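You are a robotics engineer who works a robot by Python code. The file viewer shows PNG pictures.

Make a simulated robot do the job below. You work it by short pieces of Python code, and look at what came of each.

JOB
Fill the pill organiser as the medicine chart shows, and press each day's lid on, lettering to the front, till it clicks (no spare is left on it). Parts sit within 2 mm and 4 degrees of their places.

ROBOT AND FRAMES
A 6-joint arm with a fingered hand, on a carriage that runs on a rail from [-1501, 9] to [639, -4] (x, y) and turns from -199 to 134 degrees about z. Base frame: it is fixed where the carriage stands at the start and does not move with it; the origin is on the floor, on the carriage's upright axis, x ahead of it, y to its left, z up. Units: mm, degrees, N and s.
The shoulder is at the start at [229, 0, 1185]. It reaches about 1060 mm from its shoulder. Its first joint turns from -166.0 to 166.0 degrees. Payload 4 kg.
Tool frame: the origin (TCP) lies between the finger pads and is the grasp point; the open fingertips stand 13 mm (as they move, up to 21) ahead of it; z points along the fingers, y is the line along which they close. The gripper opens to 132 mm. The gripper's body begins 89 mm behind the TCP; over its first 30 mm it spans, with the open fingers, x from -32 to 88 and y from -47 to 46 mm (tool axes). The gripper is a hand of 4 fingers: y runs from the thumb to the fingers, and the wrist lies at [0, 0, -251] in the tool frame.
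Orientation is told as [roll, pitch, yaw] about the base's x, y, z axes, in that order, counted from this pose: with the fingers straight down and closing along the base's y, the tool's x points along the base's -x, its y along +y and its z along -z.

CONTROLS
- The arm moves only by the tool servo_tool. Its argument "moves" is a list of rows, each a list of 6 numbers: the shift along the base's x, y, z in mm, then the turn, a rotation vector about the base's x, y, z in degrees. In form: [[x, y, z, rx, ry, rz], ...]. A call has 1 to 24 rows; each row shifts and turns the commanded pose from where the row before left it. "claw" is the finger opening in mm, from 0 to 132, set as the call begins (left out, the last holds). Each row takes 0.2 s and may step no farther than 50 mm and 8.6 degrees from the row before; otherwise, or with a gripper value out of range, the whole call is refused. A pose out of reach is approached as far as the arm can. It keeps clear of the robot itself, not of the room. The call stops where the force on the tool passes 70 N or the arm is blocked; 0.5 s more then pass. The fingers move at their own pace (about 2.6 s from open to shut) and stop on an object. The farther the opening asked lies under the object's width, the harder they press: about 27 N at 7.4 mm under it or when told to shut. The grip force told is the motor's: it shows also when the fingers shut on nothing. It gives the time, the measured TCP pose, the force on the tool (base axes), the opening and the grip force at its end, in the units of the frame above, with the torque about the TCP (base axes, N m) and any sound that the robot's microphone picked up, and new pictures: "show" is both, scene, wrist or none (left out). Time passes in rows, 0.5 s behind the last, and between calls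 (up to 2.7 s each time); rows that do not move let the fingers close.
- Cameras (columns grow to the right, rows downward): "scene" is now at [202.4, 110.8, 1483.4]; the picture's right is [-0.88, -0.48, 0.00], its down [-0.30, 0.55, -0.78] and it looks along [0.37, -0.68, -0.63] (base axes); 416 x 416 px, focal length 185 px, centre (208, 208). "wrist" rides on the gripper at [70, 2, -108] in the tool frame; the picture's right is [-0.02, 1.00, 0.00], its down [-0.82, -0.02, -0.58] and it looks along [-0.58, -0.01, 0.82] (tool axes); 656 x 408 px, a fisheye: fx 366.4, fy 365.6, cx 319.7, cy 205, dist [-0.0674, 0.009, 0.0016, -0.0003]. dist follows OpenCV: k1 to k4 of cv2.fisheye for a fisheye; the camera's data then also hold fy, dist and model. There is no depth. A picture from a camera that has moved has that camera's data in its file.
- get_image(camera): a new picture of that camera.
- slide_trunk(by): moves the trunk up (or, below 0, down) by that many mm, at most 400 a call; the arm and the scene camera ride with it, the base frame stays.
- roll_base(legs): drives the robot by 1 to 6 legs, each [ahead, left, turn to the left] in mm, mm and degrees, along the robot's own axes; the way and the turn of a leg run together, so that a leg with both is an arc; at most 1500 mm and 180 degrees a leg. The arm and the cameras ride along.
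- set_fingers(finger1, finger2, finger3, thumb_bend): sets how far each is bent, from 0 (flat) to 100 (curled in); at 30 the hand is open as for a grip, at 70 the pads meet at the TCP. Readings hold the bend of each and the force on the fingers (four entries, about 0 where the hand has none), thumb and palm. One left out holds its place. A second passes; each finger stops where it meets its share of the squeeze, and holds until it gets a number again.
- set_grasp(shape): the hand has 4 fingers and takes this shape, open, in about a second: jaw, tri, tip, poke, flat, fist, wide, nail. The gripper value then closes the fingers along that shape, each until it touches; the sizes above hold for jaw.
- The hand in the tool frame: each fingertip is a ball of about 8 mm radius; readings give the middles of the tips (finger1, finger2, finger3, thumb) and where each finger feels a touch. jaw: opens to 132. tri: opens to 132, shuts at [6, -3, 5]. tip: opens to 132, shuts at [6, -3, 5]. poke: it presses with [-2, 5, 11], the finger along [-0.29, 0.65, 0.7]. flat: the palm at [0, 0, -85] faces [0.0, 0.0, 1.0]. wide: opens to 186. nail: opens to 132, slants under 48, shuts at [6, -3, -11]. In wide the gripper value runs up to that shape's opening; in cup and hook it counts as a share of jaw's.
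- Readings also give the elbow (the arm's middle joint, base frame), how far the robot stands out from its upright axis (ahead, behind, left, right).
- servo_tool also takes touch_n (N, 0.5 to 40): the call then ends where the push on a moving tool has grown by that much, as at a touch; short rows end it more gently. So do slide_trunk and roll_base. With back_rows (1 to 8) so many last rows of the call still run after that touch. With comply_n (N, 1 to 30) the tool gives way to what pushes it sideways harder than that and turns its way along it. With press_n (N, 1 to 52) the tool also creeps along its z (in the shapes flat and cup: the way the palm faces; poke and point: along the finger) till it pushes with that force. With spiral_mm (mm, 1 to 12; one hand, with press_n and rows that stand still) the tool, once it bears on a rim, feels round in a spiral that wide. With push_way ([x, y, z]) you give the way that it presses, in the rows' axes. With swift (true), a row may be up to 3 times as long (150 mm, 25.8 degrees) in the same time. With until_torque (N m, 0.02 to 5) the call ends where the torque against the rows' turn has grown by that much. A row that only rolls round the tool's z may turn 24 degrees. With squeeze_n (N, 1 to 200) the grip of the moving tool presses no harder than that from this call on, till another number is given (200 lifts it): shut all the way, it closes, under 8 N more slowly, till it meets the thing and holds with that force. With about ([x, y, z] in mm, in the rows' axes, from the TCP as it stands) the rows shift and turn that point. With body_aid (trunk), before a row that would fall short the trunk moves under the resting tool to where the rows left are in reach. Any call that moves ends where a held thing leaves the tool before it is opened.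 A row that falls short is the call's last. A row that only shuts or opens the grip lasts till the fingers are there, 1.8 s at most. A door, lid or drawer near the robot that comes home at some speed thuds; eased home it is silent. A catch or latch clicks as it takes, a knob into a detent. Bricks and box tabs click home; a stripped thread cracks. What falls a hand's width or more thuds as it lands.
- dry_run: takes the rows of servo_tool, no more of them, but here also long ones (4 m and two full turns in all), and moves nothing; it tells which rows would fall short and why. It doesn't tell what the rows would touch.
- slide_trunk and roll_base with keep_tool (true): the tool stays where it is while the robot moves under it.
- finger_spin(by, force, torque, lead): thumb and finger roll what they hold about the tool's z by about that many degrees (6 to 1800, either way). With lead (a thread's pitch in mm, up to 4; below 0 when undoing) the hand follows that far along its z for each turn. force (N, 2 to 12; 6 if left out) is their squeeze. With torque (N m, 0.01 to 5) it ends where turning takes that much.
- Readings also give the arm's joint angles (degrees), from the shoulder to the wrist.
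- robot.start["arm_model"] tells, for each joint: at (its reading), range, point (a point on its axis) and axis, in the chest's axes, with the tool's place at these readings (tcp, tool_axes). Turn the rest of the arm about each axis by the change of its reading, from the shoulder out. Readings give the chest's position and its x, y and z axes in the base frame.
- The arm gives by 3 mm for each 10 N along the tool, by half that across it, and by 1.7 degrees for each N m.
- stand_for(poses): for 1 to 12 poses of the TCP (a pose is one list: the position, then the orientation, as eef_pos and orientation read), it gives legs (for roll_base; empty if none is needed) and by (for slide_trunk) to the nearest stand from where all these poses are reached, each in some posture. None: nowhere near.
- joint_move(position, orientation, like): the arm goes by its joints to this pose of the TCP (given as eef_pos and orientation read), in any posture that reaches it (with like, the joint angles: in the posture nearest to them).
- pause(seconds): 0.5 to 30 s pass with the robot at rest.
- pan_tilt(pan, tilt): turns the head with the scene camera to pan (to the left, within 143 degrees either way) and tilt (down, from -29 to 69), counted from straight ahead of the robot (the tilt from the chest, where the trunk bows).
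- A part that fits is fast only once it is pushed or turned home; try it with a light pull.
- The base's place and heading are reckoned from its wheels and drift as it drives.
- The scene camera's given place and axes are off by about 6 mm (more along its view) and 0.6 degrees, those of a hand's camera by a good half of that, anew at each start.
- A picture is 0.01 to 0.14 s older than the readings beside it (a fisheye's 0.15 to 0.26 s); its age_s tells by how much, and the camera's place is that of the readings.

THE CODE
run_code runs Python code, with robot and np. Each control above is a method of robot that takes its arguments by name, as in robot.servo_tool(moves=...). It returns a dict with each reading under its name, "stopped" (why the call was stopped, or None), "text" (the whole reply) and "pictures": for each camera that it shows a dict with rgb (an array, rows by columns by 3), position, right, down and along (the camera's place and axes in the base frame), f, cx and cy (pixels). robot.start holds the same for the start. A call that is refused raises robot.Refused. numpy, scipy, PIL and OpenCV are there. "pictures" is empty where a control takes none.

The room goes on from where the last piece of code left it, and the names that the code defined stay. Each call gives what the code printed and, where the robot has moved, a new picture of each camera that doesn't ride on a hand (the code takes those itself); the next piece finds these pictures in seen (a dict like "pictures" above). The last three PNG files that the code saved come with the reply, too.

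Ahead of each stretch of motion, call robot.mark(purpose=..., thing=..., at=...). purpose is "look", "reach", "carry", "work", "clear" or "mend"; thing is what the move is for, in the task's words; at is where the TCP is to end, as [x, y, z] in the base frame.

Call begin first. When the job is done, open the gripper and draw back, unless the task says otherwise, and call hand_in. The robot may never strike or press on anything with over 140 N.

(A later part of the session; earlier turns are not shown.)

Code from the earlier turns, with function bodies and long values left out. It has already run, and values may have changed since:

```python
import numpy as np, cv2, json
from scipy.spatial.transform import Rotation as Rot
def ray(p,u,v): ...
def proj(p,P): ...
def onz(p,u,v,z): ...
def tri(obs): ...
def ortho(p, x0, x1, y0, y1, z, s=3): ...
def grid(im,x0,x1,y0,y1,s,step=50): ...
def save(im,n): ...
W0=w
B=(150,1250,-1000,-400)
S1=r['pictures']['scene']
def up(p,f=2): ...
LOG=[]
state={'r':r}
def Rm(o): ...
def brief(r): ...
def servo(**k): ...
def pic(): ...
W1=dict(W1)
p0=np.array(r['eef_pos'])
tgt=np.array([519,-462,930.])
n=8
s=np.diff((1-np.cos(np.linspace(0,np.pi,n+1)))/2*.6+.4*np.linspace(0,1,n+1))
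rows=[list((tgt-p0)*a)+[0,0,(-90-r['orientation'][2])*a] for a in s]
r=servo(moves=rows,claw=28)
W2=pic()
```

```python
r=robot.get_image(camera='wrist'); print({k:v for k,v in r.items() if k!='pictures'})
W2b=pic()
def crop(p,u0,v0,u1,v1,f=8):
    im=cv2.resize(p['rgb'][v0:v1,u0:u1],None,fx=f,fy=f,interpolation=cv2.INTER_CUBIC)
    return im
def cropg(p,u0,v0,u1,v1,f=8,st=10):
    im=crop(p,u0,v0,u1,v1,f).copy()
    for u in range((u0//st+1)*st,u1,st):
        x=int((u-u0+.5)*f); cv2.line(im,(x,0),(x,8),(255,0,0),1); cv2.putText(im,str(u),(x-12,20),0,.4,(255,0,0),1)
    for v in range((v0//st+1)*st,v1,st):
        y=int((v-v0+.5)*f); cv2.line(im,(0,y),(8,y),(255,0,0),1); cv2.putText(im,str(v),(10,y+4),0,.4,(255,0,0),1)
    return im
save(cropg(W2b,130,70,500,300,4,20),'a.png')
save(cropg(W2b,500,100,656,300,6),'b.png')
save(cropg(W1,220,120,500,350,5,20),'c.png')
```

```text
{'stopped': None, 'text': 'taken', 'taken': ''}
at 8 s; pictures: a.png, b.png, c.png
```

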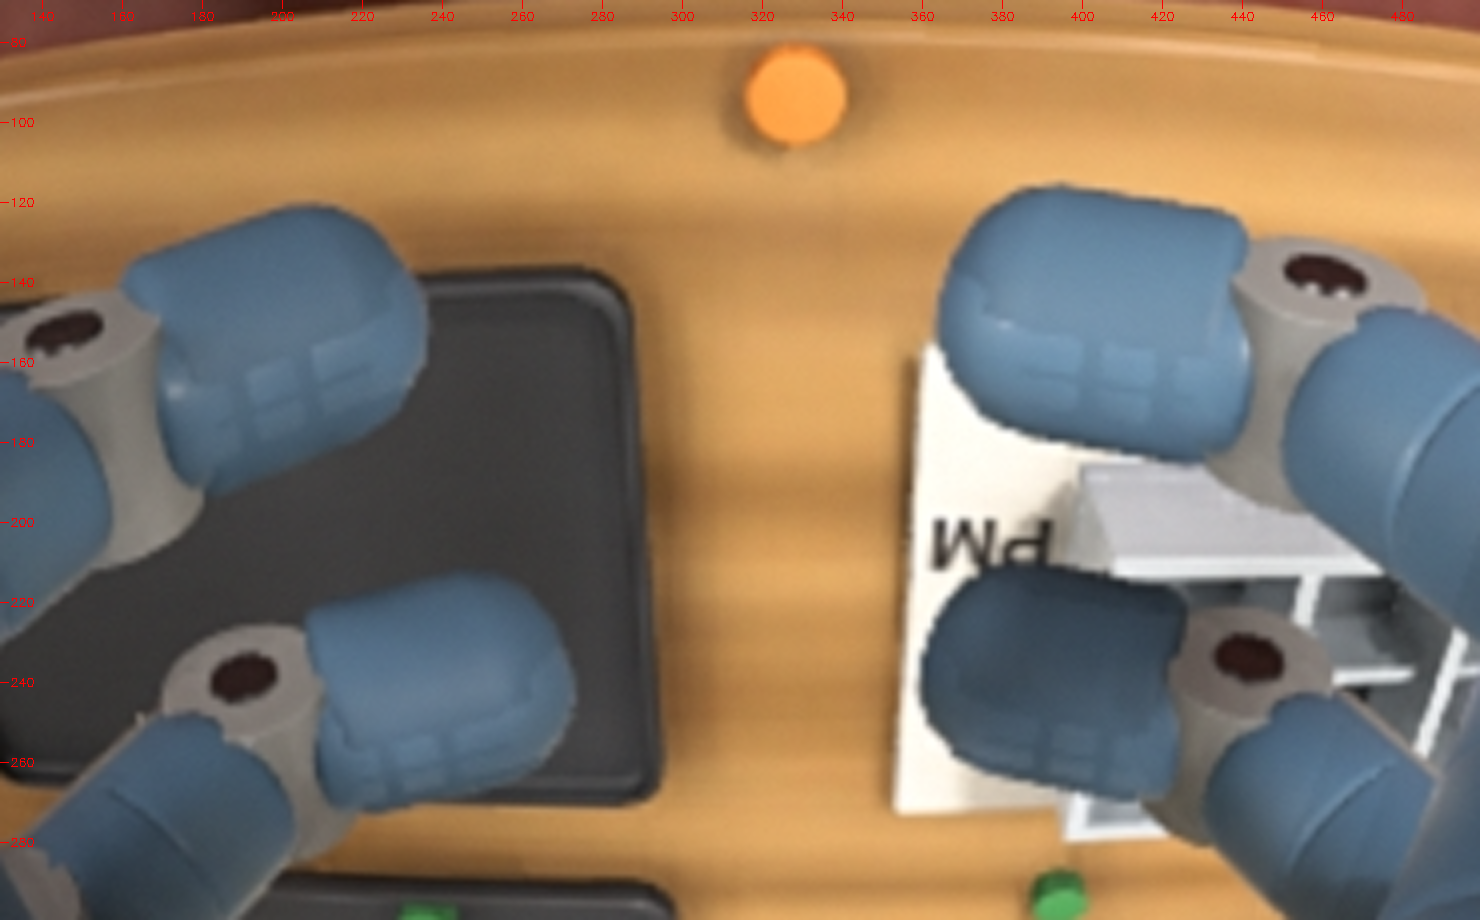

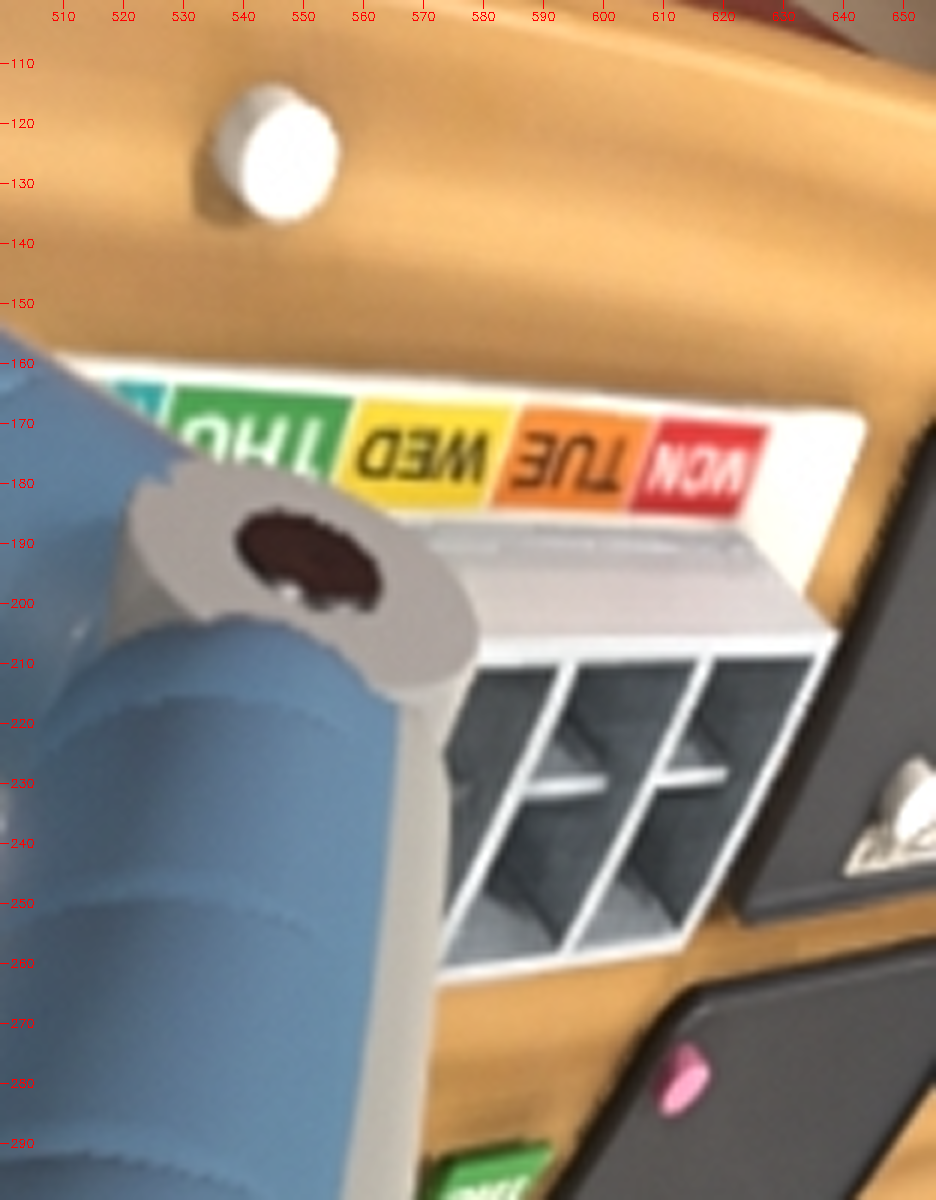

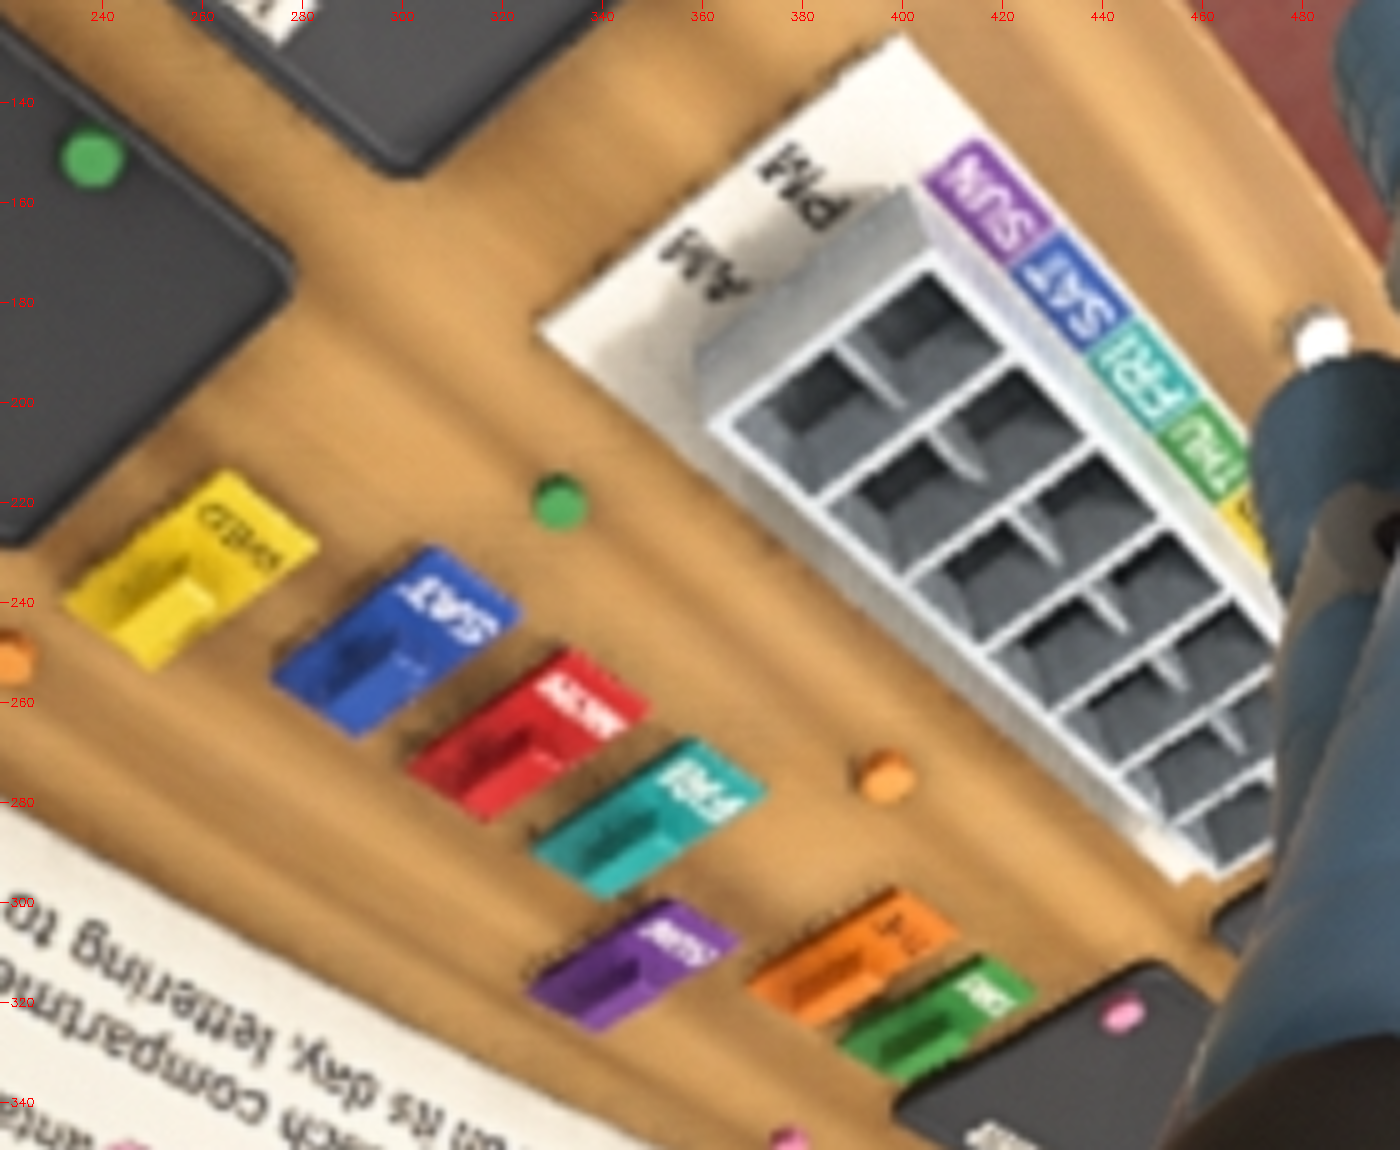

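```python
def cv(x,y,u0,v0,f): return (u0+(x+.5)/f-.5, v0+(y+.5)/f-.5)
A=lambda x,y:(W2b,*cv(x,y,130,70,4)); Bc=lambda x,y:(W2b,*cv(x,y,500,100,6)); C=lambda x,y:(W1,*cv(x,y,220,120,5))
print('orange',tri([A(796.5,96),(W1,837/2-.25,174.5/2-.25)]))
print('paper',tri([A(894,813),C(537,328)]))
print('paper f',tri([A(924,344),C(900,34)]))
print('rim back',tri([A(1066,841),C(707,428)]))
print('rim front',tri([A(1110,557),C(930,252)]))
print('green',tri([A(1058,896),C(560,505)]))
print('white',tri([Bc(290,160),C(1322,340)]))
print('pink',tri([Bc(686,1084),C(1124,1015)]))
print('rim back mon',tri([Bc(686,947),C(1220,877)]))
for z in (812,816,820):
    print(z,onz(*A(746,96),z),onz(*A(847,96),z))
print(W2b['position'],W2b['right'],W2b['down'],W2b['along'])
def tool2base(r,t): return np.array(r['eef_pos'])+Rm(r['orientation'])@np.array(t)
for t in state['r']['fingertips']: print(t,proj(W2b,tool2base(state['r'],t)))
im=W2b['rgb'].copy(); im=crop(W2b,130,70,500,300,4).copy()
for t in state['r']['fingertips']:
    P=tool2base(state['r'],t); uv=proj(W2b,P); d=np.linalg.norm(P-W2b['position'])
    cv2.circle(im,(int((uv[0]-130+.5)*4),int((uv[1]-70+.5)*4)),int(8/d*366*4),(255,0,0),1)
save(im,'a.png')
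```

```text
orange (array([ 523.18813677, -464.43396119,  801.65125494]), [array([-1.6, -2. ]), array([-0.2,  1.5])])
paper (array([ 541.10974074, -626.52652167,  804.77184693]), [array([-3.2, -2.8]), array([0.8, 3.1])])
paper f (array([ 545.13394001, -512.00999516,  801.37613501]), [array([-1.9, -2. ]), array([0.1, 1.7])])
rim back (array([ 573.39376889, -603.80553466,  837.6296593 ]), [array([-2.9, -2.3]), array([0.8, 2.5])])
rim front (array([ 575.40152868, -536.85267287,  834.35038996]), [array([-2. , -1.8]), array([0.4, 1.6])])
green (array([ 583.88940458, -661.94066545,  802.54836372]), [array([-2.3, -1.8]), array([0.7, 2.1])])
white (array([ 698.58467983, -482.26810192,  800.41194998]), [array([-3.9, -2.2]), array([1.2, 2.5])])
pink (array([ 905.21172098, -685.36418879,  807.92359468]), [array([-3. , -0.8]), array([2. , 1.7])])
rim back mon (array([ 822.20921645, -604.92619292,  839.20989556]), [array([-3.8, -1. ]), array([2.2, 2. ])])
812 [ 515.99669027 -462.4074732   812.        ] [ 532.07237369 -462.72881966  812.        ]
816 [ 516.06626798 -461.14887297  816.        ] [ 531.85539733 -461.46449133  816.        ]
820 [ 516.1358457  -459.89027273  820.        ] [ 531.63842097 -460.20016299  820.        ]
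[ 519.9 -391.8 1036.4] [ 9.997e-01 -2.610e-02  9.000e-04] [-0.0219 -0.8183  0.5743] [-0.0142 -0.5741 -0.8187]
[18.9, 21.7, -11.2] [390.63314448 165.16481197]
[-17.9, 22.8, -11.2] [384.64721906 255.05727285]
[-17.8, -22.3, -10.6] [259.51632915 256.11111809]
[17.4, -26.8, -10.6] [231.3660479 172.3279036]
at 8 s; pictures: a.png
```

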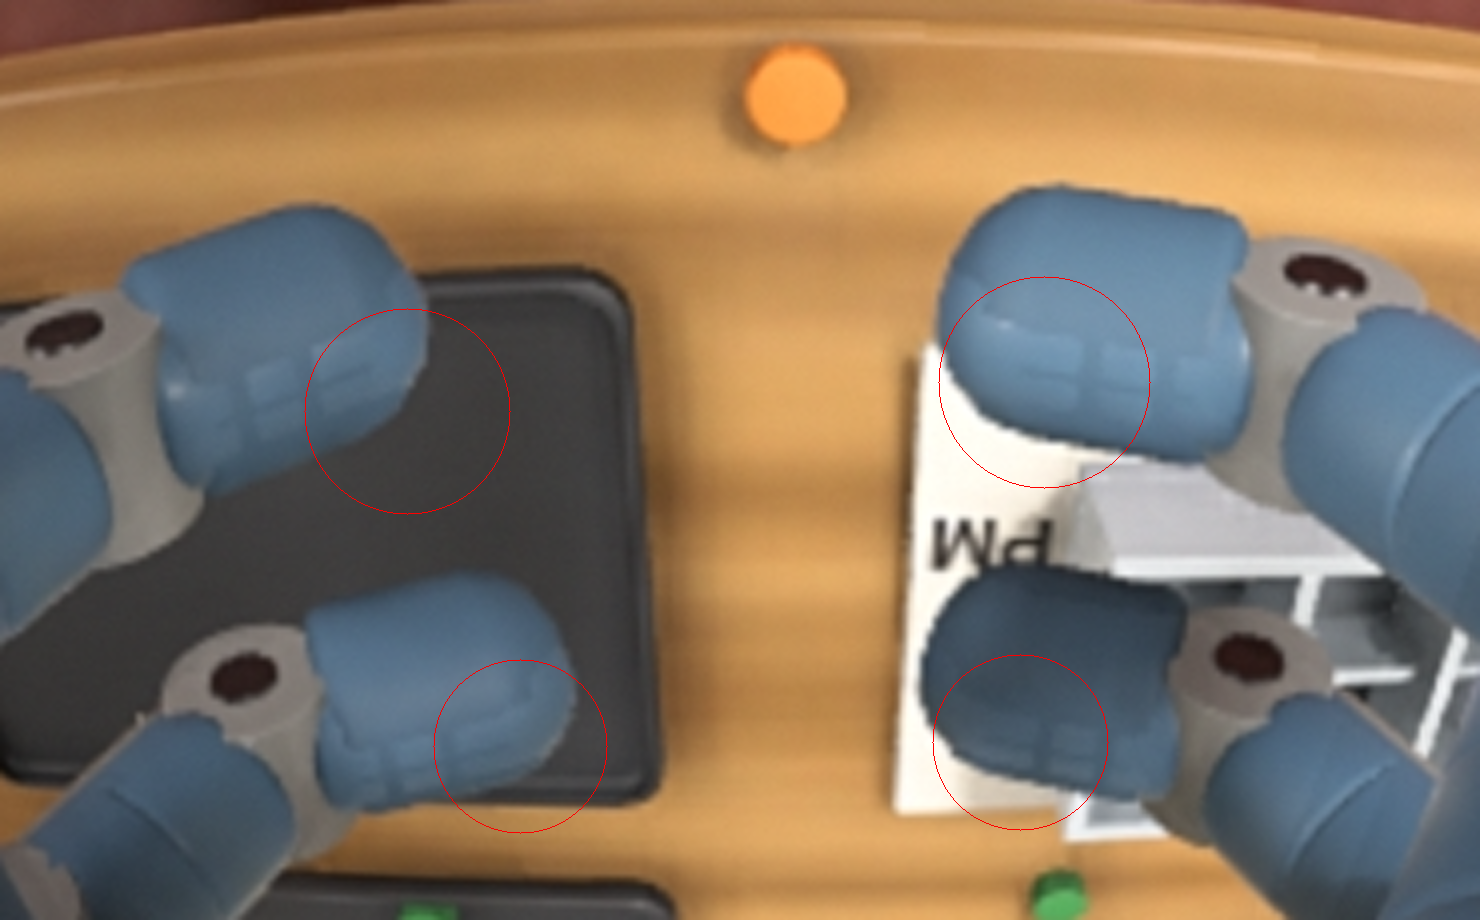

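```python
from scipy.optimize import least_squares
for nm,p in (('W1',W1),('W2',W2),('W2b',W2b)):
    r_=p['r']; R=Rm(r_['orientation'])
    print(nm,p['position'],R.T@(p['position']-r_['eef_pos']),R.T@p['right'],R.T@p['along'])
r_=robot.start; R=Rm(r_['orientation']); print(R.T@(W0['position']-r_['eef_pos']),R.T@W0['right'],R.T@W0['along'])
B2=(330,950,-850,-430)
o1=ortho(W1,*B2,798,2.2); o2=ortho(W2b,*B2,798,2.2)
save(grid(o1,*B2,2.2),'a.png'); save(grid(o2,*B2,2.2),'b.png')
```

```text
W1 [ 368.2 -458.4 1181.9] [  69.7947165     0.81703612 -105.7       ] [-2.37340614e-02  9.99725795e-01 -2.00000000e-04] [-0.57627186 -0.01347416  0.8172    ]
W2 [ 519.9 -391.8 1036.4] [  71.95560422    1.88487079 -105.92156666] [-2.60949299e-02  9.99700287e-01  7.08160027e-04] [-0.57837881 -0.01562361  0.81565678]
W2b [ 519.9 -391.8 1036.4] [  71.95560422    1.88487079 -105.92156666] [-2.60949299e-02  9.99700287e-01  7.08160027e-04] [-0.57837881 -0.01562361  0.81565678]
[  69.39107719    2.66575458 -106.87456273] [-0.02425547  0.99964223  0.00180237] [-0.57605246 -0.01532354  0.81727034]
at 8 s; pictures: a.png, b.png
```

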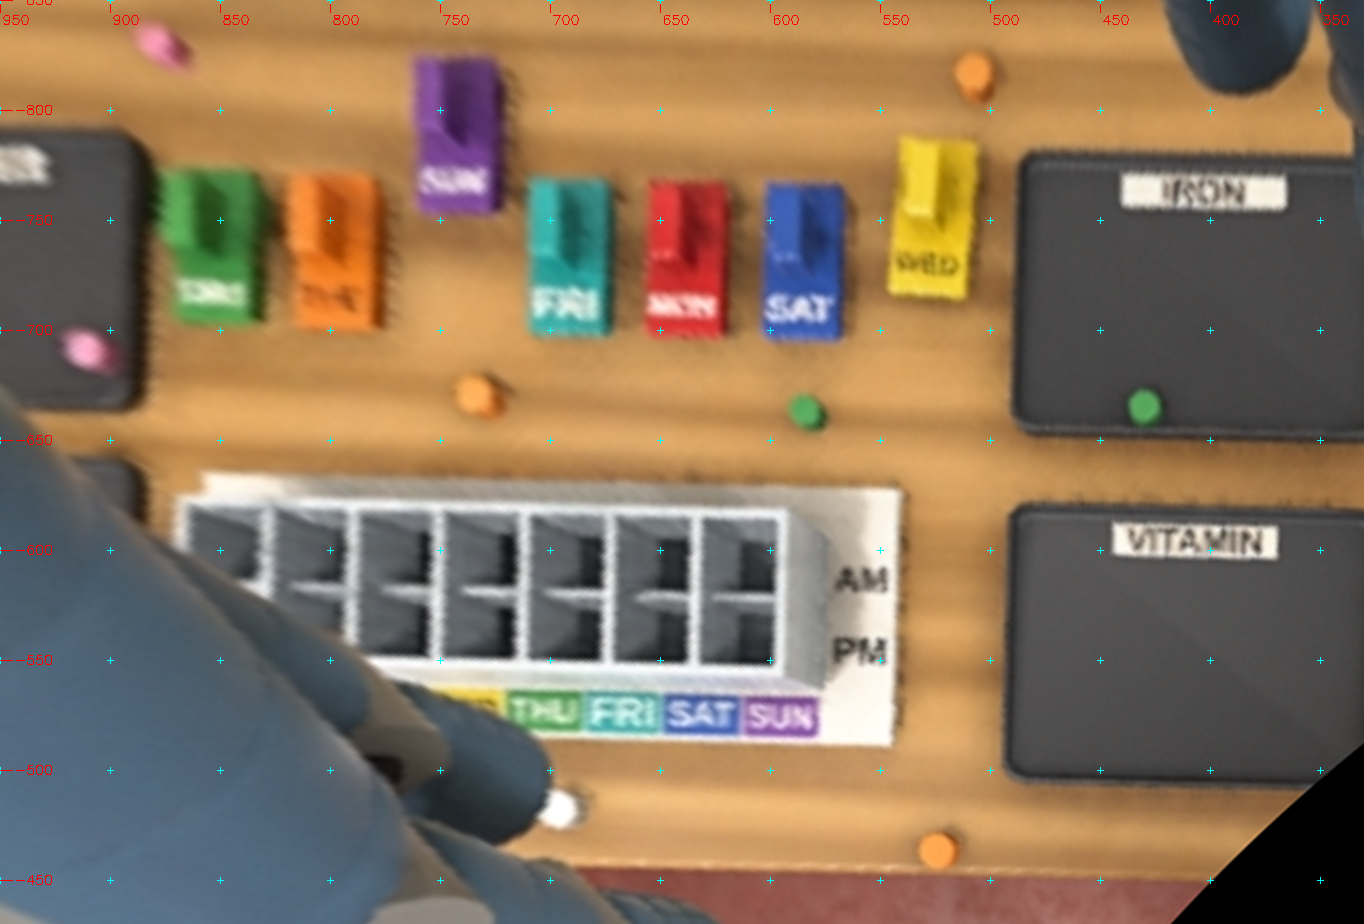

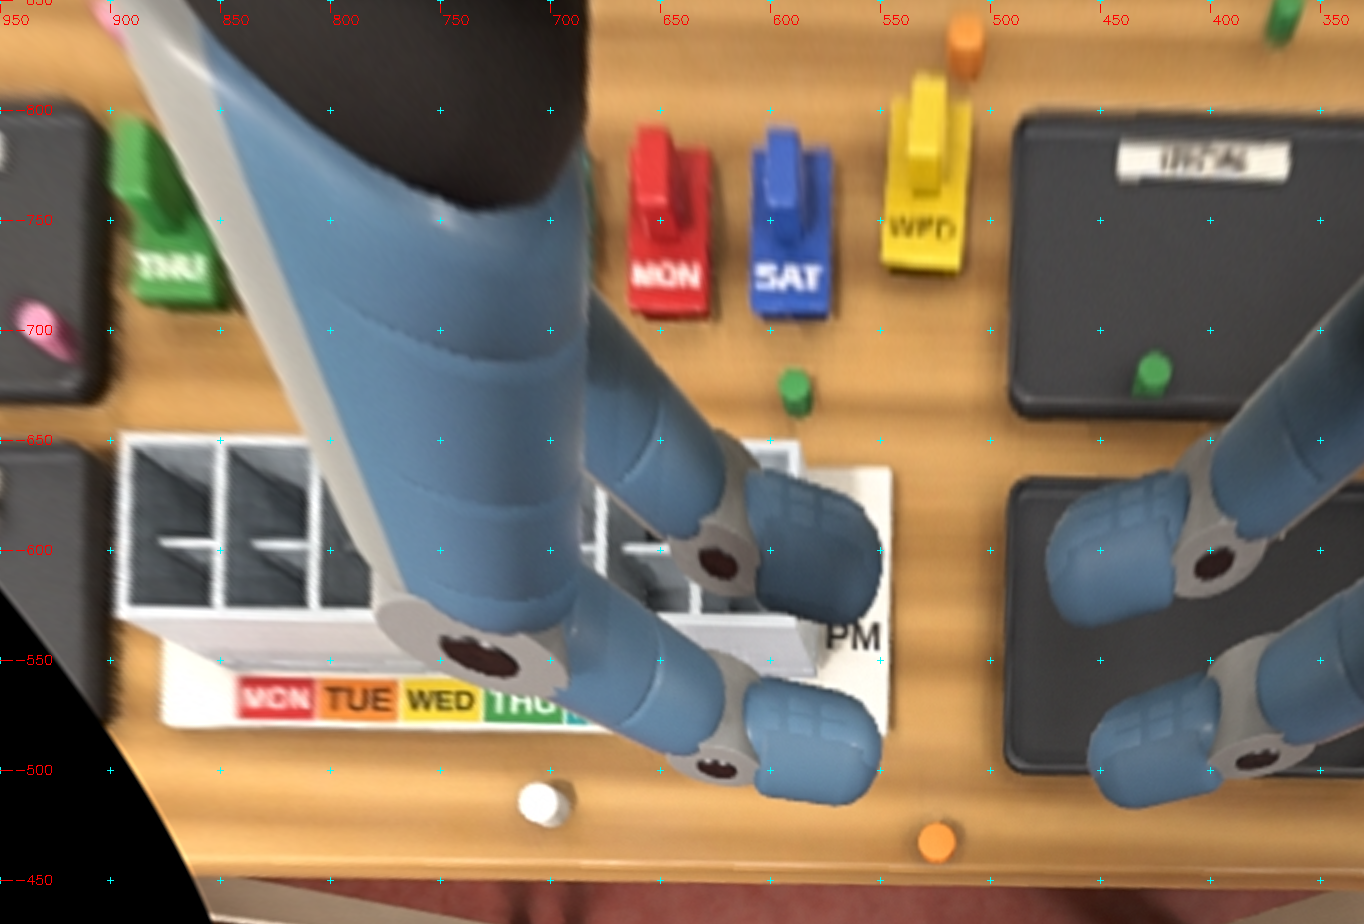

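```python
def o2px(p,B,z,s,x,y):
    return proj(p,np.array([B[1]-(x+.5)/s,B[2]+(y+.5)/s,z]))
M=[('paperB',(902,490),(892,467),0),('paperF',(892,745),(888,733),0),
('ir1',(1121,174),(1117,139),None),('ir2',(1287,177),(1290,143),None),('ir3',(1286,209),(1290,181),None),('ir4',(1121,207),(1118,181),None),
('thu1',(507,691),(485,683),0),('thu2',(506,729),(484,722),0),('o1',(938,850),(936,842),None),('g2',(1144,406),(1154,370),None),('g1',(805,411),(794,384),None),
('w1',(556,808),(538,803),None),('p1',(84,348),(36,320),None),('o3',(974,70),(965,33),None),('rimBS',(787,508),(800,441),None),('rimBM',(176,495),(119,432),None),
('PM',(860,651),(853,636),0),('SAT',(799,309),(788,276),None),('MON',(682,306),(666,275),None),('WED',(927,264),(922,228),None),('THU',(212,294),(170,266),None)]
CAM0=np.array([70,2,-108.])
Rc0=np.array([[-0.0244,0.9997,0.0005],[0,0,0],[-0.5766,-0.0146,0.8169]]); Rc0[1]=np.cross(Rc0[2],Rc0[0])
U,_,Vt=np.linalg.svd(Rc0); Rc0=(U@Vt).T   # columns right, down, along in tool
def toolpose(p):
    r_=p['r']; R1=Rm(r_['orientation']); Rc=np.stack([p['right'],p['down'],p['along']],1); R2=Rc@Rc0.T
    R=Rot.from_matrix(np.stack([R1,R2])).mean().as_matrix()
    return (np.array(r_['eef_pos'])+p['position']-R@CAM0)/2,R
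def mkcam(p,t,R,m):
    q={k:p[k] for k in ('rgb','f','fy','cx','cy','dist','model')}
    Rc=R@Rot.from_rotvec(np.radians(m[3:6])).as_matrix()@Rc0
    q.update(position=t+R@(CAM0+m[:3]),right=Rc[:,0],down=Rc[:,1],along=Rc[:,2],t=t,R=R); return q
views=[W1,W2b]
obs=[]
for i,(n,a,b,z) in enumerate(M):
    obs.append((0,i,o2px(W1,B2,798,2.2,*a))); obs.append((1,i,o2px(W2b,B2,798,2.2,*b)))
X0=np.array([tri([(views[v],*uv) for v,j,uv in obs if j==i])[0] for i in range(len(M))])
TP=[toolpose(p) for p in views]
def unpack(x):
    m=x[:6]; z0=x[6]; d=x[7:7+6*len(views)].reshape(-1,6); X=x[7+6*len(views):].reshape(-1,3)
    cams=[mkcam(p,t+dd[:3],Rot.from_rotvec(np.radians(dd[3:])).as_matrix()@R,m) for p,(t,R),dd in zip(views,TP,d)]
    return m,z0,d,X,cams
def res(x):
    m,z0,d,X,cams=unpack(x)
    e=[m[:3]/3,m[3:]/.4,(d[:,:3]/.6).ravel(),(d[:,3:]/.08).ravel()]
    e+=[(proj(cams[v],X[j])-uv)/.5 for v,j,uv in obs]
    e+=[[(X[i,2]-z0)/.2] for i,mm in enumerate(M) if mm[3]==0]
    e+=[[(X[14,2]-X[15,2])/.2],(X[2:6,2]-X[2:6,2].mean())/.2,(X[17:21,2]-X[17:21,2].mean())/.2]
    return np.concatenate(e)
sol=least_squares(res,np.r_[np.zeros(6),798,np.zeros(12),X0.ravel()],loss='soft_l1')
m,z0,d,X,cams=unpack(sol.x); cov=np.linalg.inv(sol.jac.T@sol.jac)
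np.set_printoptions(precision=2,suppress=True,linewidth=160)
print(m,np.sqrt(np.diag(cov))[:7],z0,d,sol.cost)
for mm,x in zip(M,X): print(mm[0],x)
for t in state['r']['fingertips']: print(t,proj(cams[1],cams[1]['t']+cams[1]['R']@t))
```

```text
[-9.23 -1.21 -0.01 -0.14 -0.31  0.08] [3.37 1.93 3.   0.19 0.28 0.38 4.07] 820.7967753942618 [[ 0.16  0.    0.16 -0.03 -0.02  0.22]
 [-0.16 -0.   -0.16  0.03 -0.01 -0.31]] 13.236496314326624
paperB [ 540.12 -626.68  820.79]
paperF [ 542.77 -516.38  820.82]
ir1 [ 445.76 -764.26  819.11]
ir2 [ 373.68 -762.42  819.11]
ir3 [ 373.7  -747.77  819.09]
ir4 [ 445.3  -748.85  819.08]
thu1 [ 709.77 -538.73  820.78]
thu2 [ 710.18 -522.45  820.79]
o1 [ 523.07 -471.09  821.11]
g2 [ 434.01 -659.05  826.65]
g1 [ 580.16 -659.07  822.99]
w1 [ 688.22 -488.69  820.46]
p1 [ 887.73 -684.65  825.85]
o3 [ 508.95 -807.71  820.6 ]
rimBS [ 570.37 -605.24  851.02]
rimBM [ 814.18 -610.59  851.02]
PM [ 556.97 -556.73  820.81]
SAT [ 582.14 -702.13  824.07]
MON [ 632.2  -703.29  824.06]
WED [ 527.29 -721.29  824.07]
THU [ 835.47 -708.8   824.06]
[18.9, 21.7, -11.2] [394.61 127.3 ]
[-17.9, 22.8, -11.2] [388.93 226.04]
[-17.8, -22.3, -10.6] [258.32 227.57]
[17.4, -26.8, -10.6] [230.15 135.59]
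at 8 s; pictures: none, as the robot has not moved
```

```python
cmd={'p':np.array([519,-462,930.]),'yaw':-90.}
def ease(n):
    return np.diff((1-np.cos(np.linspace(0,np.pi,n+1)))/2*.6+.4*np.linspace(0,1,n+1))
def line(tgt,n,dyaw=0):
    d=np.array(tgt,float)-cmd['p']; cmd['p']=np.array(tgt,float); cmd['yaw']+=dyaw
    return [[float(v) for v in d*a]+[0,0,float(dyaw*a)] for a in ease(n)]
robot.mark(purpose='reach',thing='orange vitamin tablet',at=[525,-485,855])
r=servo(moves=line([525,-485,855],4))
print(r['text'])
W3=pic(); save(up(W3),'w.png')
```

```text
time_s: 9.3
eef_pos: [526.0, -485.5, 855.3]
orientation: [0.1, 0.3, -89.9]
wrist_force: [0.7, 0.4, -0.1]
moment: [0.02, 0.01, 0.0]
opening: 29.5
grip_force: 0.1
shape: nail
bend: [66.0, 66.0, 66.0, 51.0]
finger forces: [0.1, 0.0, 0.0, 0.0, 0.0, 0.0]
fingertips: [[18.9, 21.7, -11.2], [-17.9, 22.8, -11.2], [-17.8, -22.3, -10.6], [18.4, -21.9, -11.4]]
joint angles: [71.3, 40.6, 0.0, 137.8, 0.0, 1.8, -116.5]
elbow: [547.1, -440.0, 1480.5]
joints allow a turn about the tool's z of: [320.0, -90.0]
trunk travel left (down, up): [-500.0, 129.0]
robot x, y, heading: [519.3, -2.0, -45.4]
stands out: [414.0, 1692.0, 337.0, 1678.0]
chest position: [684.2, -165.0, 1184.4]
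chest axes: [[0.7062, -0.708, 0.0], [0.708, 0.7062, 0.0], [0.0, 0.0, 1.0]]
head pan, tilt: [-61.5, 39.1]
at 9 s; pictures: scene, w.png
```

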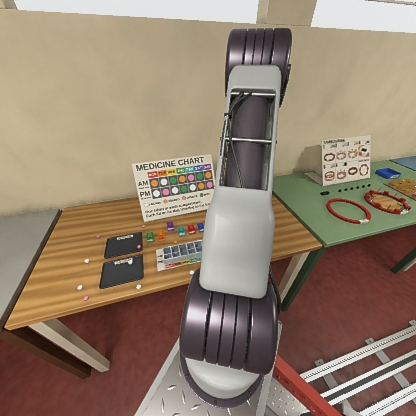

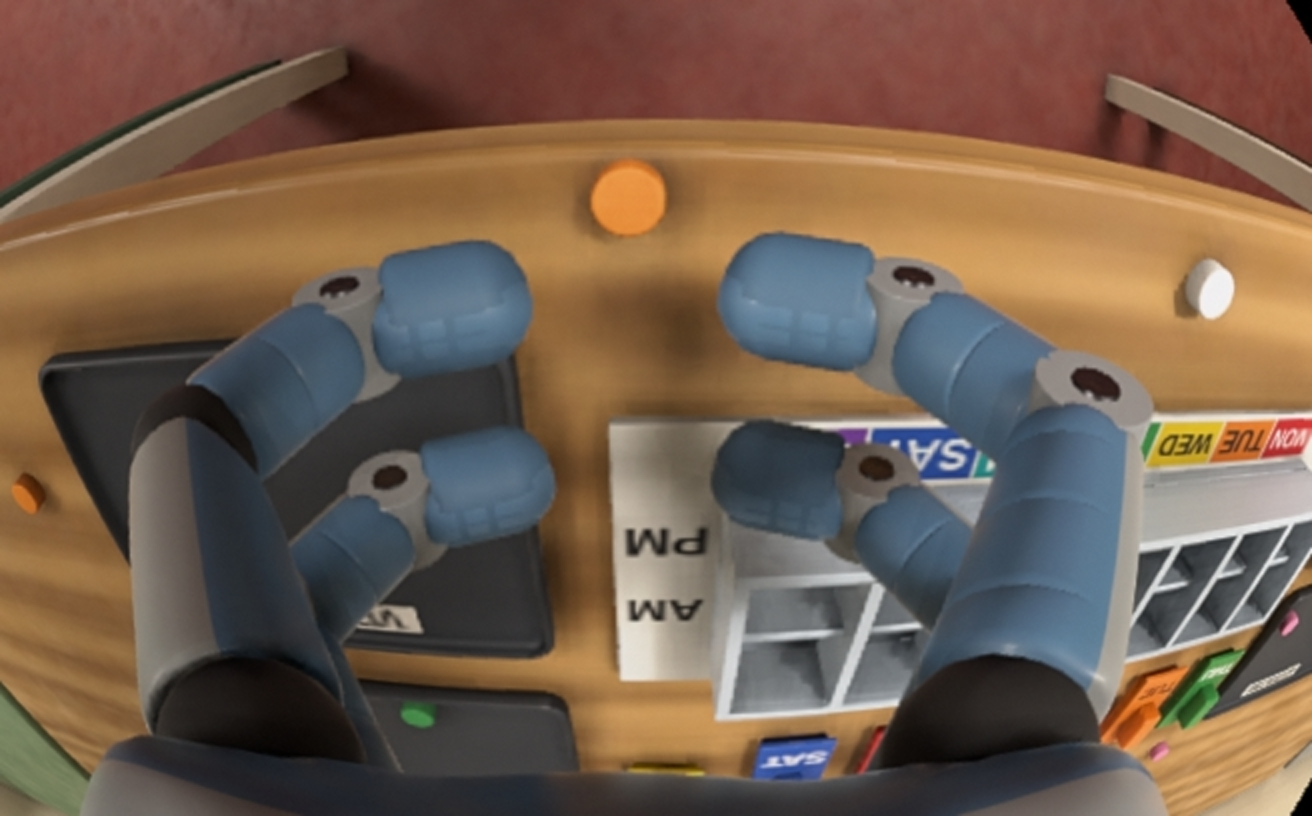

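```python
W3b=pic(); print(W3['age_s'],W3b['age_s'],W3['position'],W3b['position'],np.abs(W3['rgb'].astype(int)-W3b['rgb']).mean())
im=cropg(W3b,130,70,500,300,4,20)
q=mkcam(W3b,*toolpose(W3b),np.array([-4.5,1.5,0,0,0,0]))
for t in state['r']['fingertips']:
    P=q['t']+q['R']@t; uv=proj(q,P); d=np.linalg.norm(P-q['position'])
    cv2.circle(im,(int((uv[0]-130+.5)*4),int((uv[1]-70+.5)*4)),int(8/d*366*4),(255,0,0),1)
save(im,'a.png')
B2=(330,950,-850,-430)
save(grid(ortho(W3b,*B2,798,2.2),*B2,2.2),'b.png')
```

```text
0.219 0.219 [ 527.7 -414.3  962.2] [ 527.7 -414.3  962.2] 13.700535778335725
at 9 s; pictures: a.png, b.png
```

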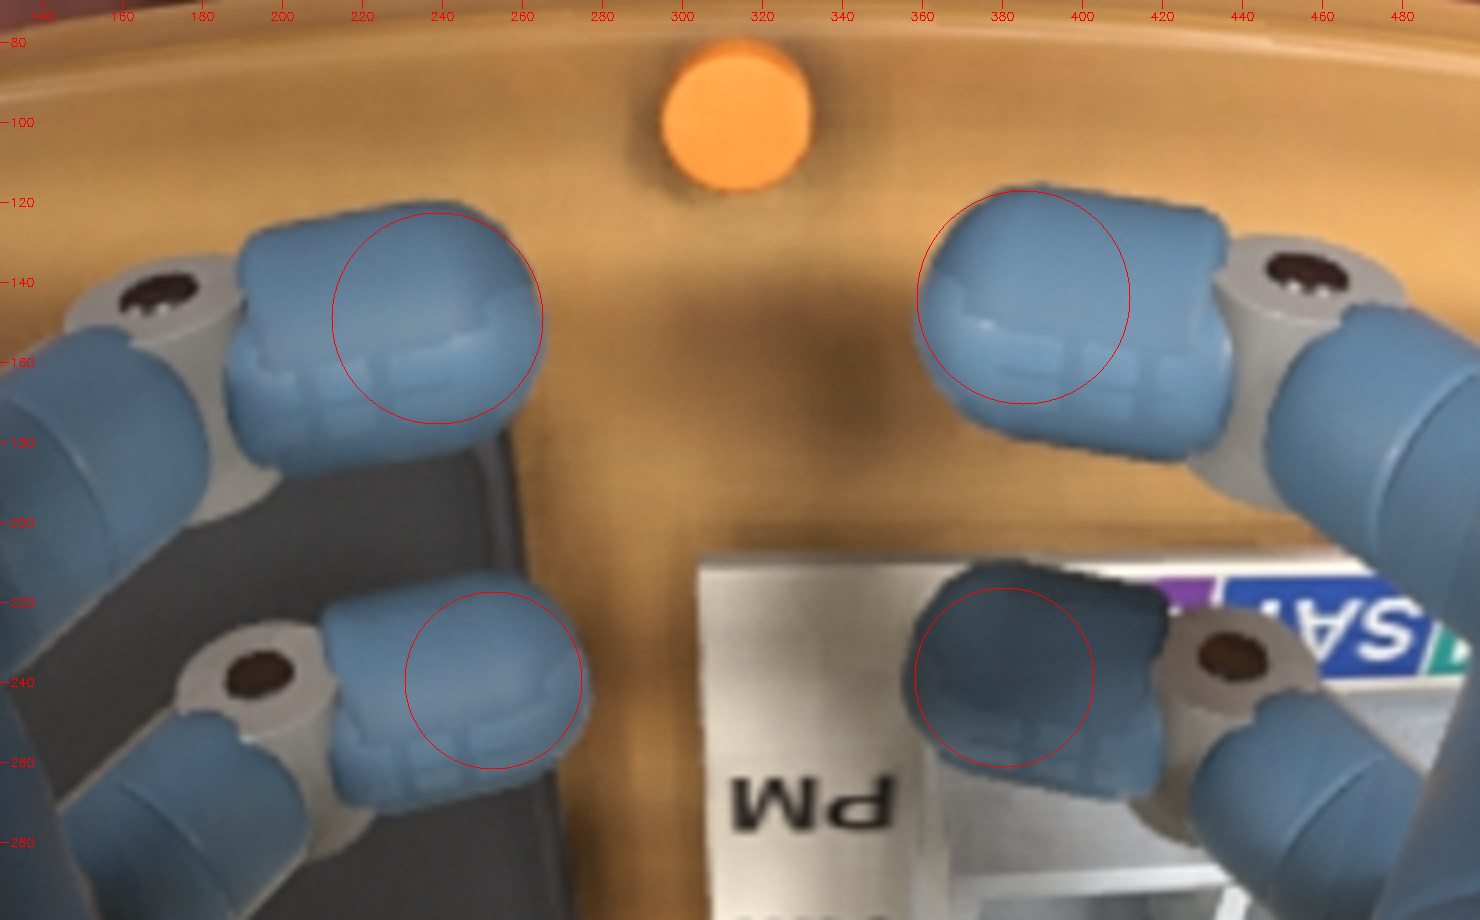

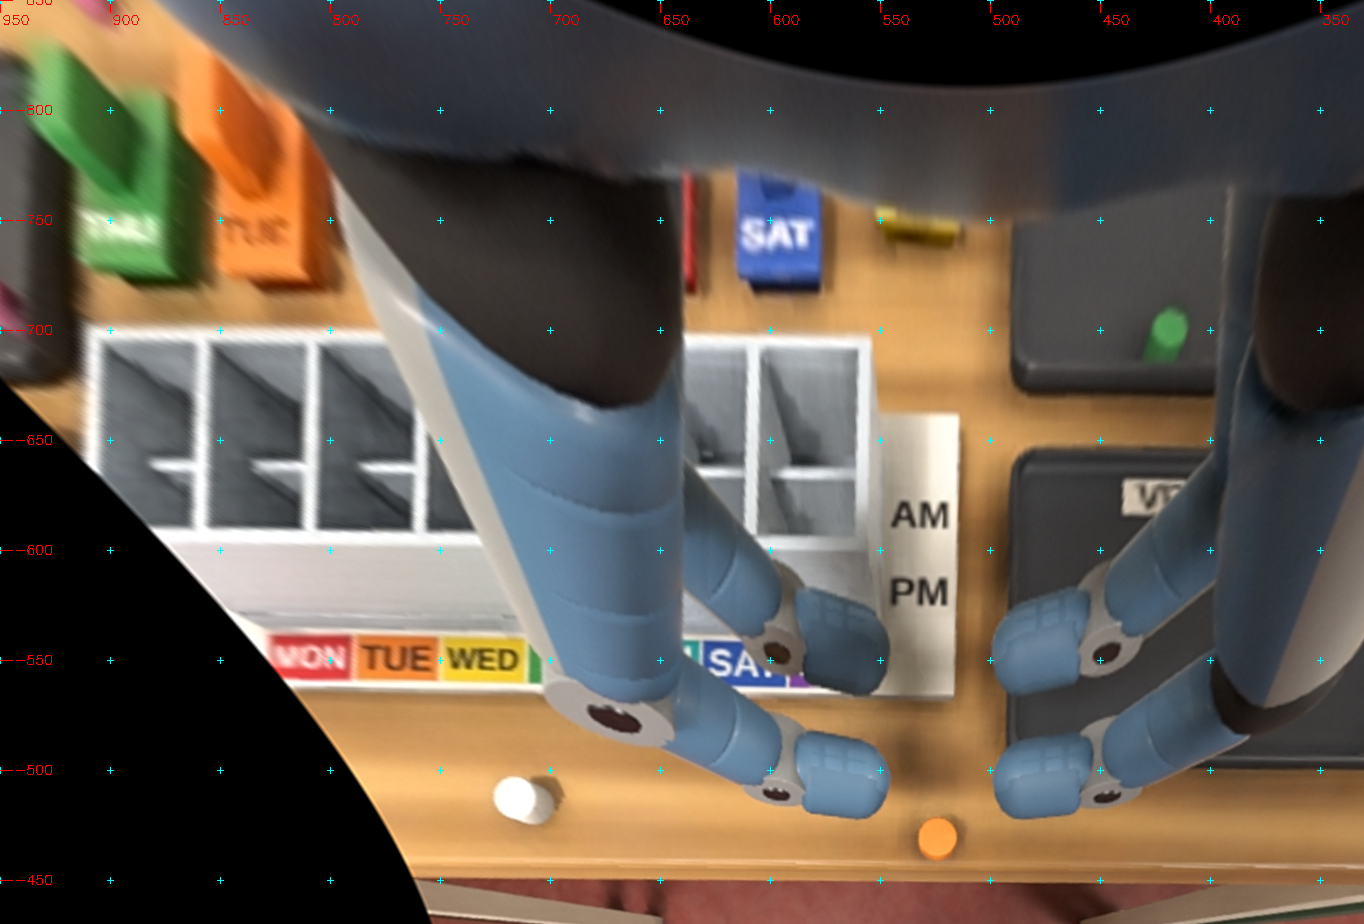

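```python
def patch(p,c,z,h=20,s=10):
    B=(c[0]-h,c[0]+h,c[1]-h,c[1]+h); return ortho(p,*B,z,s),B
def circ(p,c,z,r0=7.8,n=72,show=False,wr=2.5,sector=None):
    # fit circle to strongest radial colour edge around c in ortho plane z
    c=np.array(c[:2],float); rr=r0
    for it in range(4):
        a=np.linspace(0,2*np.pi,n,endpoint=False); w_=wr if it<2 else 1.0
        rs=rr+np.arange(-w_,w_+.01,.1)
        P=np.stack([c[0]+np.outer(np.cos(a),rs),c[1]+np.outer(np.sin(a),rs),np.full((n,len(rs)),z)],-1)
        uv=proj(p,P).astype(np.float32); I=cv2.remap(p['rgb'].astype(np.float32),uv[...,0],uv[...,1],cv2.INTER_CUBIC)
        I=cv2.GaussianBlur(I,(7,1),1.5); g=-np.gradient(I.sum(-1),axis=1)
        k=g.argmax(1); wt=g.max(1); pts=c+np.stack([np.cos(a),np.sin(a)],1)*rs[k][:,None]
        f=least_squares(lambda x:np.hypot(*(pts-x[:2]).T)-x[2],[*c,rr],loss='cauchy',f_scale=.2); c=f.x[:2]; rr=f.x[2]
    return c,rr,np.median(np.abs(f.fun))
for p in (W1,W2b,W3b):
    c,rr,e=circ(p,onz(p,*{id(W1):(418.2,87),id(W2b):(328.7,93.6),id(W3b):(313.8,100)}[id(p)],812),812)
    print(c,rr,e,proj(p,[*c,812]))
M=[('o1',(938,850),(936,842),(937,838)),('g2',(1144,406),(1154,370),(1170,327)),('w1',(556,808),(538,803),(514,798)),
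('SAT',(799,309),(788,276),(777,234)),('THU',(212,294),(170,266),(120,227)),('TUE',(330,297),None,(256,231)),('MON',(682,306),(666,275),None),('WED',(927,264),(922,228),None),
('paperB',(902,490),(892,467),None),('paperF',(892,745),(888,733),None),('thu1',(507,691),(485,683),None),('thu2',(506,729),(484,722),None),('PM',(860,651),(853,636),None),
('ir1',(1121,174),(1117,139),None),('ir2',(1287,177),(1290,143),None),('ir3',(1286,209),(1290,181),None),('ir4',(1121,207),(1118,181),None),
('vit1',(1113,523),None,(1122,479)),('vit2',(1112,555),None,(1123,515)),('g1',(805,411),(794,384),None),('p1',(84,348),(36,320),None),('o3',(974,70),(965,33),None),
('rimBS',(787,508),(800,441),None),('rimBM',(176,495),(119,432),None)]
views=[W1,W2b,W3b]; sig=[(1.0,.3),(1.0,.15),(.6,.08)]
obs=[(v,i,o2px(views[v],B2,798,2.2,*mm[1+v])) for i,mm in enumerate(M) for v in range(3) if mm[1+v]]
X0=np.array([tri([(views[v],*uv) for v,j,uv in obs if j==i])[0] for i in range(len(M))])
TP=[toolpose(p) for p in views]
tipsT=np.array([[18,22.2,-11],[-18,22.2,-11],[-18,-22.2,-11],[18,-22.2,-11.]]); tipsU=np.array([[389,147],[382,237],[250.5,238.5],[235.5,150.5]])
def res(x):
    m,z0,d,X,cams=unpack(x)
    e=[m[:3]/3,m[3:]/.4]+[np.r_[dd[:3]/s[0],dd[3:]/s[1]] for dd,s in zip(d,sig)]
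    e+=[(proj(cams[v],X[j])-uv)/.6 for v,j,uv in obs]
    e+=[(X[8:13,2]-z0)/.2,[(X[22,2]-X[23,2])/.2],(X[13:19,2]-X[13:19,2].mean())/.2,(X[3:8,2]-X[3:8,2].mean())/.2]
    e+=[[(X[13,2]-z0-2)/1.5,(X[0,2]-z0-7)/2,(X[2,2]-z0-7)/2,(X[3,2]-z0-7)/3]]
    c=cams[2]; e+=[((proj(c,c['t']+tipsT@c['R'].T)-tipsU)/3).ravel()]
    return np.concatenate(e)
sol=least_squares(res,np.r_[np.zeros(6),808,np.zeros(18),X0.ravel()],loss='soft_l1')
m,z0,d,X,cams=unpack(sol.x); cov=np.linalg.inv(sol.jac.T@sol.jac)
print(m,np.sqrt(np.diag(cov))[:7],z0,d,sol.cost)
for i,(mm,x) in enumerate(zip(M,X)): print(mm[0],x,[(v,proj(cams[v],x)-uv) for v,j,uv in obs if j==i])
c=cams[2];print(proj(c,c['t']+tipsT@c['R'].T)-tipsU)
```

```text
[ 518.39 -462.85] 7.418499594581793 0.2103243754175681 [418.7   87.29]
[ 524.01 -462.87] 7.7101950956473475 0.14150551437629577 [328.76  94.01]
[ 524.12 -464.7 ] 7.857117133541383 0.07742743921987838 [313.65 100.19]
[-4.96  0.85  2.2  -0.33 -0.52  0.18] [1.36 0.82 1.9  0.23 0.28 0.41 2.62] 817.3140525017544 [[ 1.54 -0.51  0.33 -0.44 -0.17  0.66]
 [-0.09  0.16  0.65 -0.05 -0.02  0.08]
 [-0.3   0.11 -0.36  0.03 -0.01 -0.06]] 17.671507759513684
o1 [ 525.68 -468.03  819.07] [(0, array([0.5 , 0.12])), (1, array([-0.4 ,  0.17])), (2, array([ 0.1 , -0.02]))]
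g2 [ 437.44 -657.34  825.56] [(0, array([0.15, 0.35])), (1, array([0.03, 0.36])), (2, array([-0.23, -0.47]))]
w1 [ 690.16 -483.93  821.17] [(0, array([ 0.73, -0.48])), (1, array([0.05, 0.1 ])), (2, array([-0.06,  0.21]))]
SAT [ 586.52 -700.24  823.21] [(0, array([0.04, 0.1 ])), (1, array([-0.  ,  0.11])), (2, array([-0.06, -0.18]))]
THU [ 843.11 -706.89  823.2 ] [(0, array([0.04, 0.04])), (1, array([0.02, 0.07])), (2, array([-0.09, -0.11]))]
TUE [ 790.49 -705.34  823.19] [(0, array([-0.09, -0.17])), (2, array([0.16, 0.13]))]
MON [ 636.95 -701.26  823.19] [(0, array([ 0.03, -0.15])), (1, array([0.05, 0.15]))]
WED [ 531.37 -719.54  823.2 ] [(0, array([0.03, 0.01])), (1, array([-0.02,  0.03]))]
paperB [ 544.23 -625.78  817.33] [(0, array([-0.2 ,  0.79])), (1, array([-0.12, -0.7 ]))]
paperF [ 546.14 -514.15  817.33] [(0, array([-0.5 , -0.01])), (1, array([ 0.16, -0.2 ]))]
thu1 [ 715.89 -536.22  817.31] [(0, array([ 0.02, -0.05])), (1, array([0.01, 0.04]))]
thu2 [ 716.15 -519.68  817.31] [(0, array([0.02, 0.02])), (1, array([-0.02, -0.  ]))]
PM [ 560.8  -554.99  817.33] [(0, array([-0.44,  0.1 ])), (1, array([ 0.11, -0.28]))]
ir1 [ 449.68 -763.13  818.08] [(0, array([-0.06,  0.41])), (1, array([-0.12, -0.49]))]
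ir2 [ 377.36 -761.27  818.06] [(0, array([-0.06,  0.15])), (1, array([-0.02, -0.22]))]
ir3 [ 377.32 -746.49  818.05] [(0, array([ 0.01, -0.44])), (1, array([0.18, 0.38]))]
ir4 [ 449.14 -747.57  818.04] [(0, array([ 0.14, -0.29])), (1, array([0.02, 0.5 ]))]
vit1 [ 451.68 -610.58  818.05] [(0, array([0.12, 0.33])), (2, array([-0.18, -0.05]))]
vit2 [ 451.51 -596.32  818.05] [(0, array([ 0.03, -0.16])), (2, array([0.04, 0.1 ]))]
g1 [ 584.39 -657.19  821.44] [(0, array([0.04, 0.14])), (1, array([-0.09, -0.07]))]
p1 [ 895.43 -681.95  825.28] [(0, array([-0.1, -0.1])), (1, array([0.12, 0.03]))]
o3 [ 513.46 -806.71  819.94] [(0, array([0.02, 0.08])), (1, array([-0.06, -0.05]))]
rimBS [ 574.07 -602.81  849.46] [(0, array([-0.03, -0.29])), (1, array([0.13, 0.16]))]
rimBM [ 821.14 -607.76  849.47] [(0, array([-0.12, -0.02])), (1, array([ 0.07, -0.04]))]
[[-0.32 -2.5 ]
 [-1.41  1.14]
 [ 2.56  2.64]
 [ 1.86 -1.59]]
at 9 s; pictures: none, as the robot has not moved
```

```python
MNT=m.copy()
robot.mark(purpose='reach',thing='orange vitamin tablet',at=[525,-486,812])
r=servo(moves=line([525,-486,820],3)+[[0]*6],touch_n=3,claw=26)
brief(r); print(r['fingertips'])
W4=pic(); 
q=mkcam(W4,*toolpose(W4),MNT)
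im=cropg(W4,130,70,500,300,4,20)
for t in r['fingertips']:
    P=q['t']+q['R']@t; uv=proj(q,P); d=np.linalg.norm(P-q['position'])
    cv2.circle(im,(int((uv[0]-130+.5)*4),int((uv[1]-70+.5)*4)),int(8/d*366*4),(255,0,0),1)
save(up(W4),'w.png');save(im,'a.png')
for z in (817,820,823): print(z,circ(q,[525.7,-468],z,7.5),q['t'])
```

```text
t 11.4 pos [523.8, -486.5, 823.6] ori [0.1, 0.2, -89.9] F [0.1, 0.3, 1.3] open 26.0 grip 0.1 stop stopped in row 4: the force on the tool changed by as much as was asked; the commanded pose now lies on the row's line, as far along as the tool got {}
[[18.6, 21.2, -11.9], [-18.0, 19.9, -10.9], [-18.2, -21.3, -11.0], [17.5, -20.6, -10.7]]
817 (array([ 525.02, -469.03]), np.float64(7.700052907951474), np.float64(0.08906252121716696)) [ 524.2  -486.14  823.98]
820 (array([ 525.06, -467.77]), np.float64(7.492708182594429), np.float64(0.08703324849852301)) [ 524.2  -486.14  823.98]
823 (array([ 525.1, -466.5]), np.float64(7.288838960522231), np.float64(0.08494309714392223)) [ 524.2  -486.14  823.98]
at 11 s; pictures: scene, w.png, a.png
```

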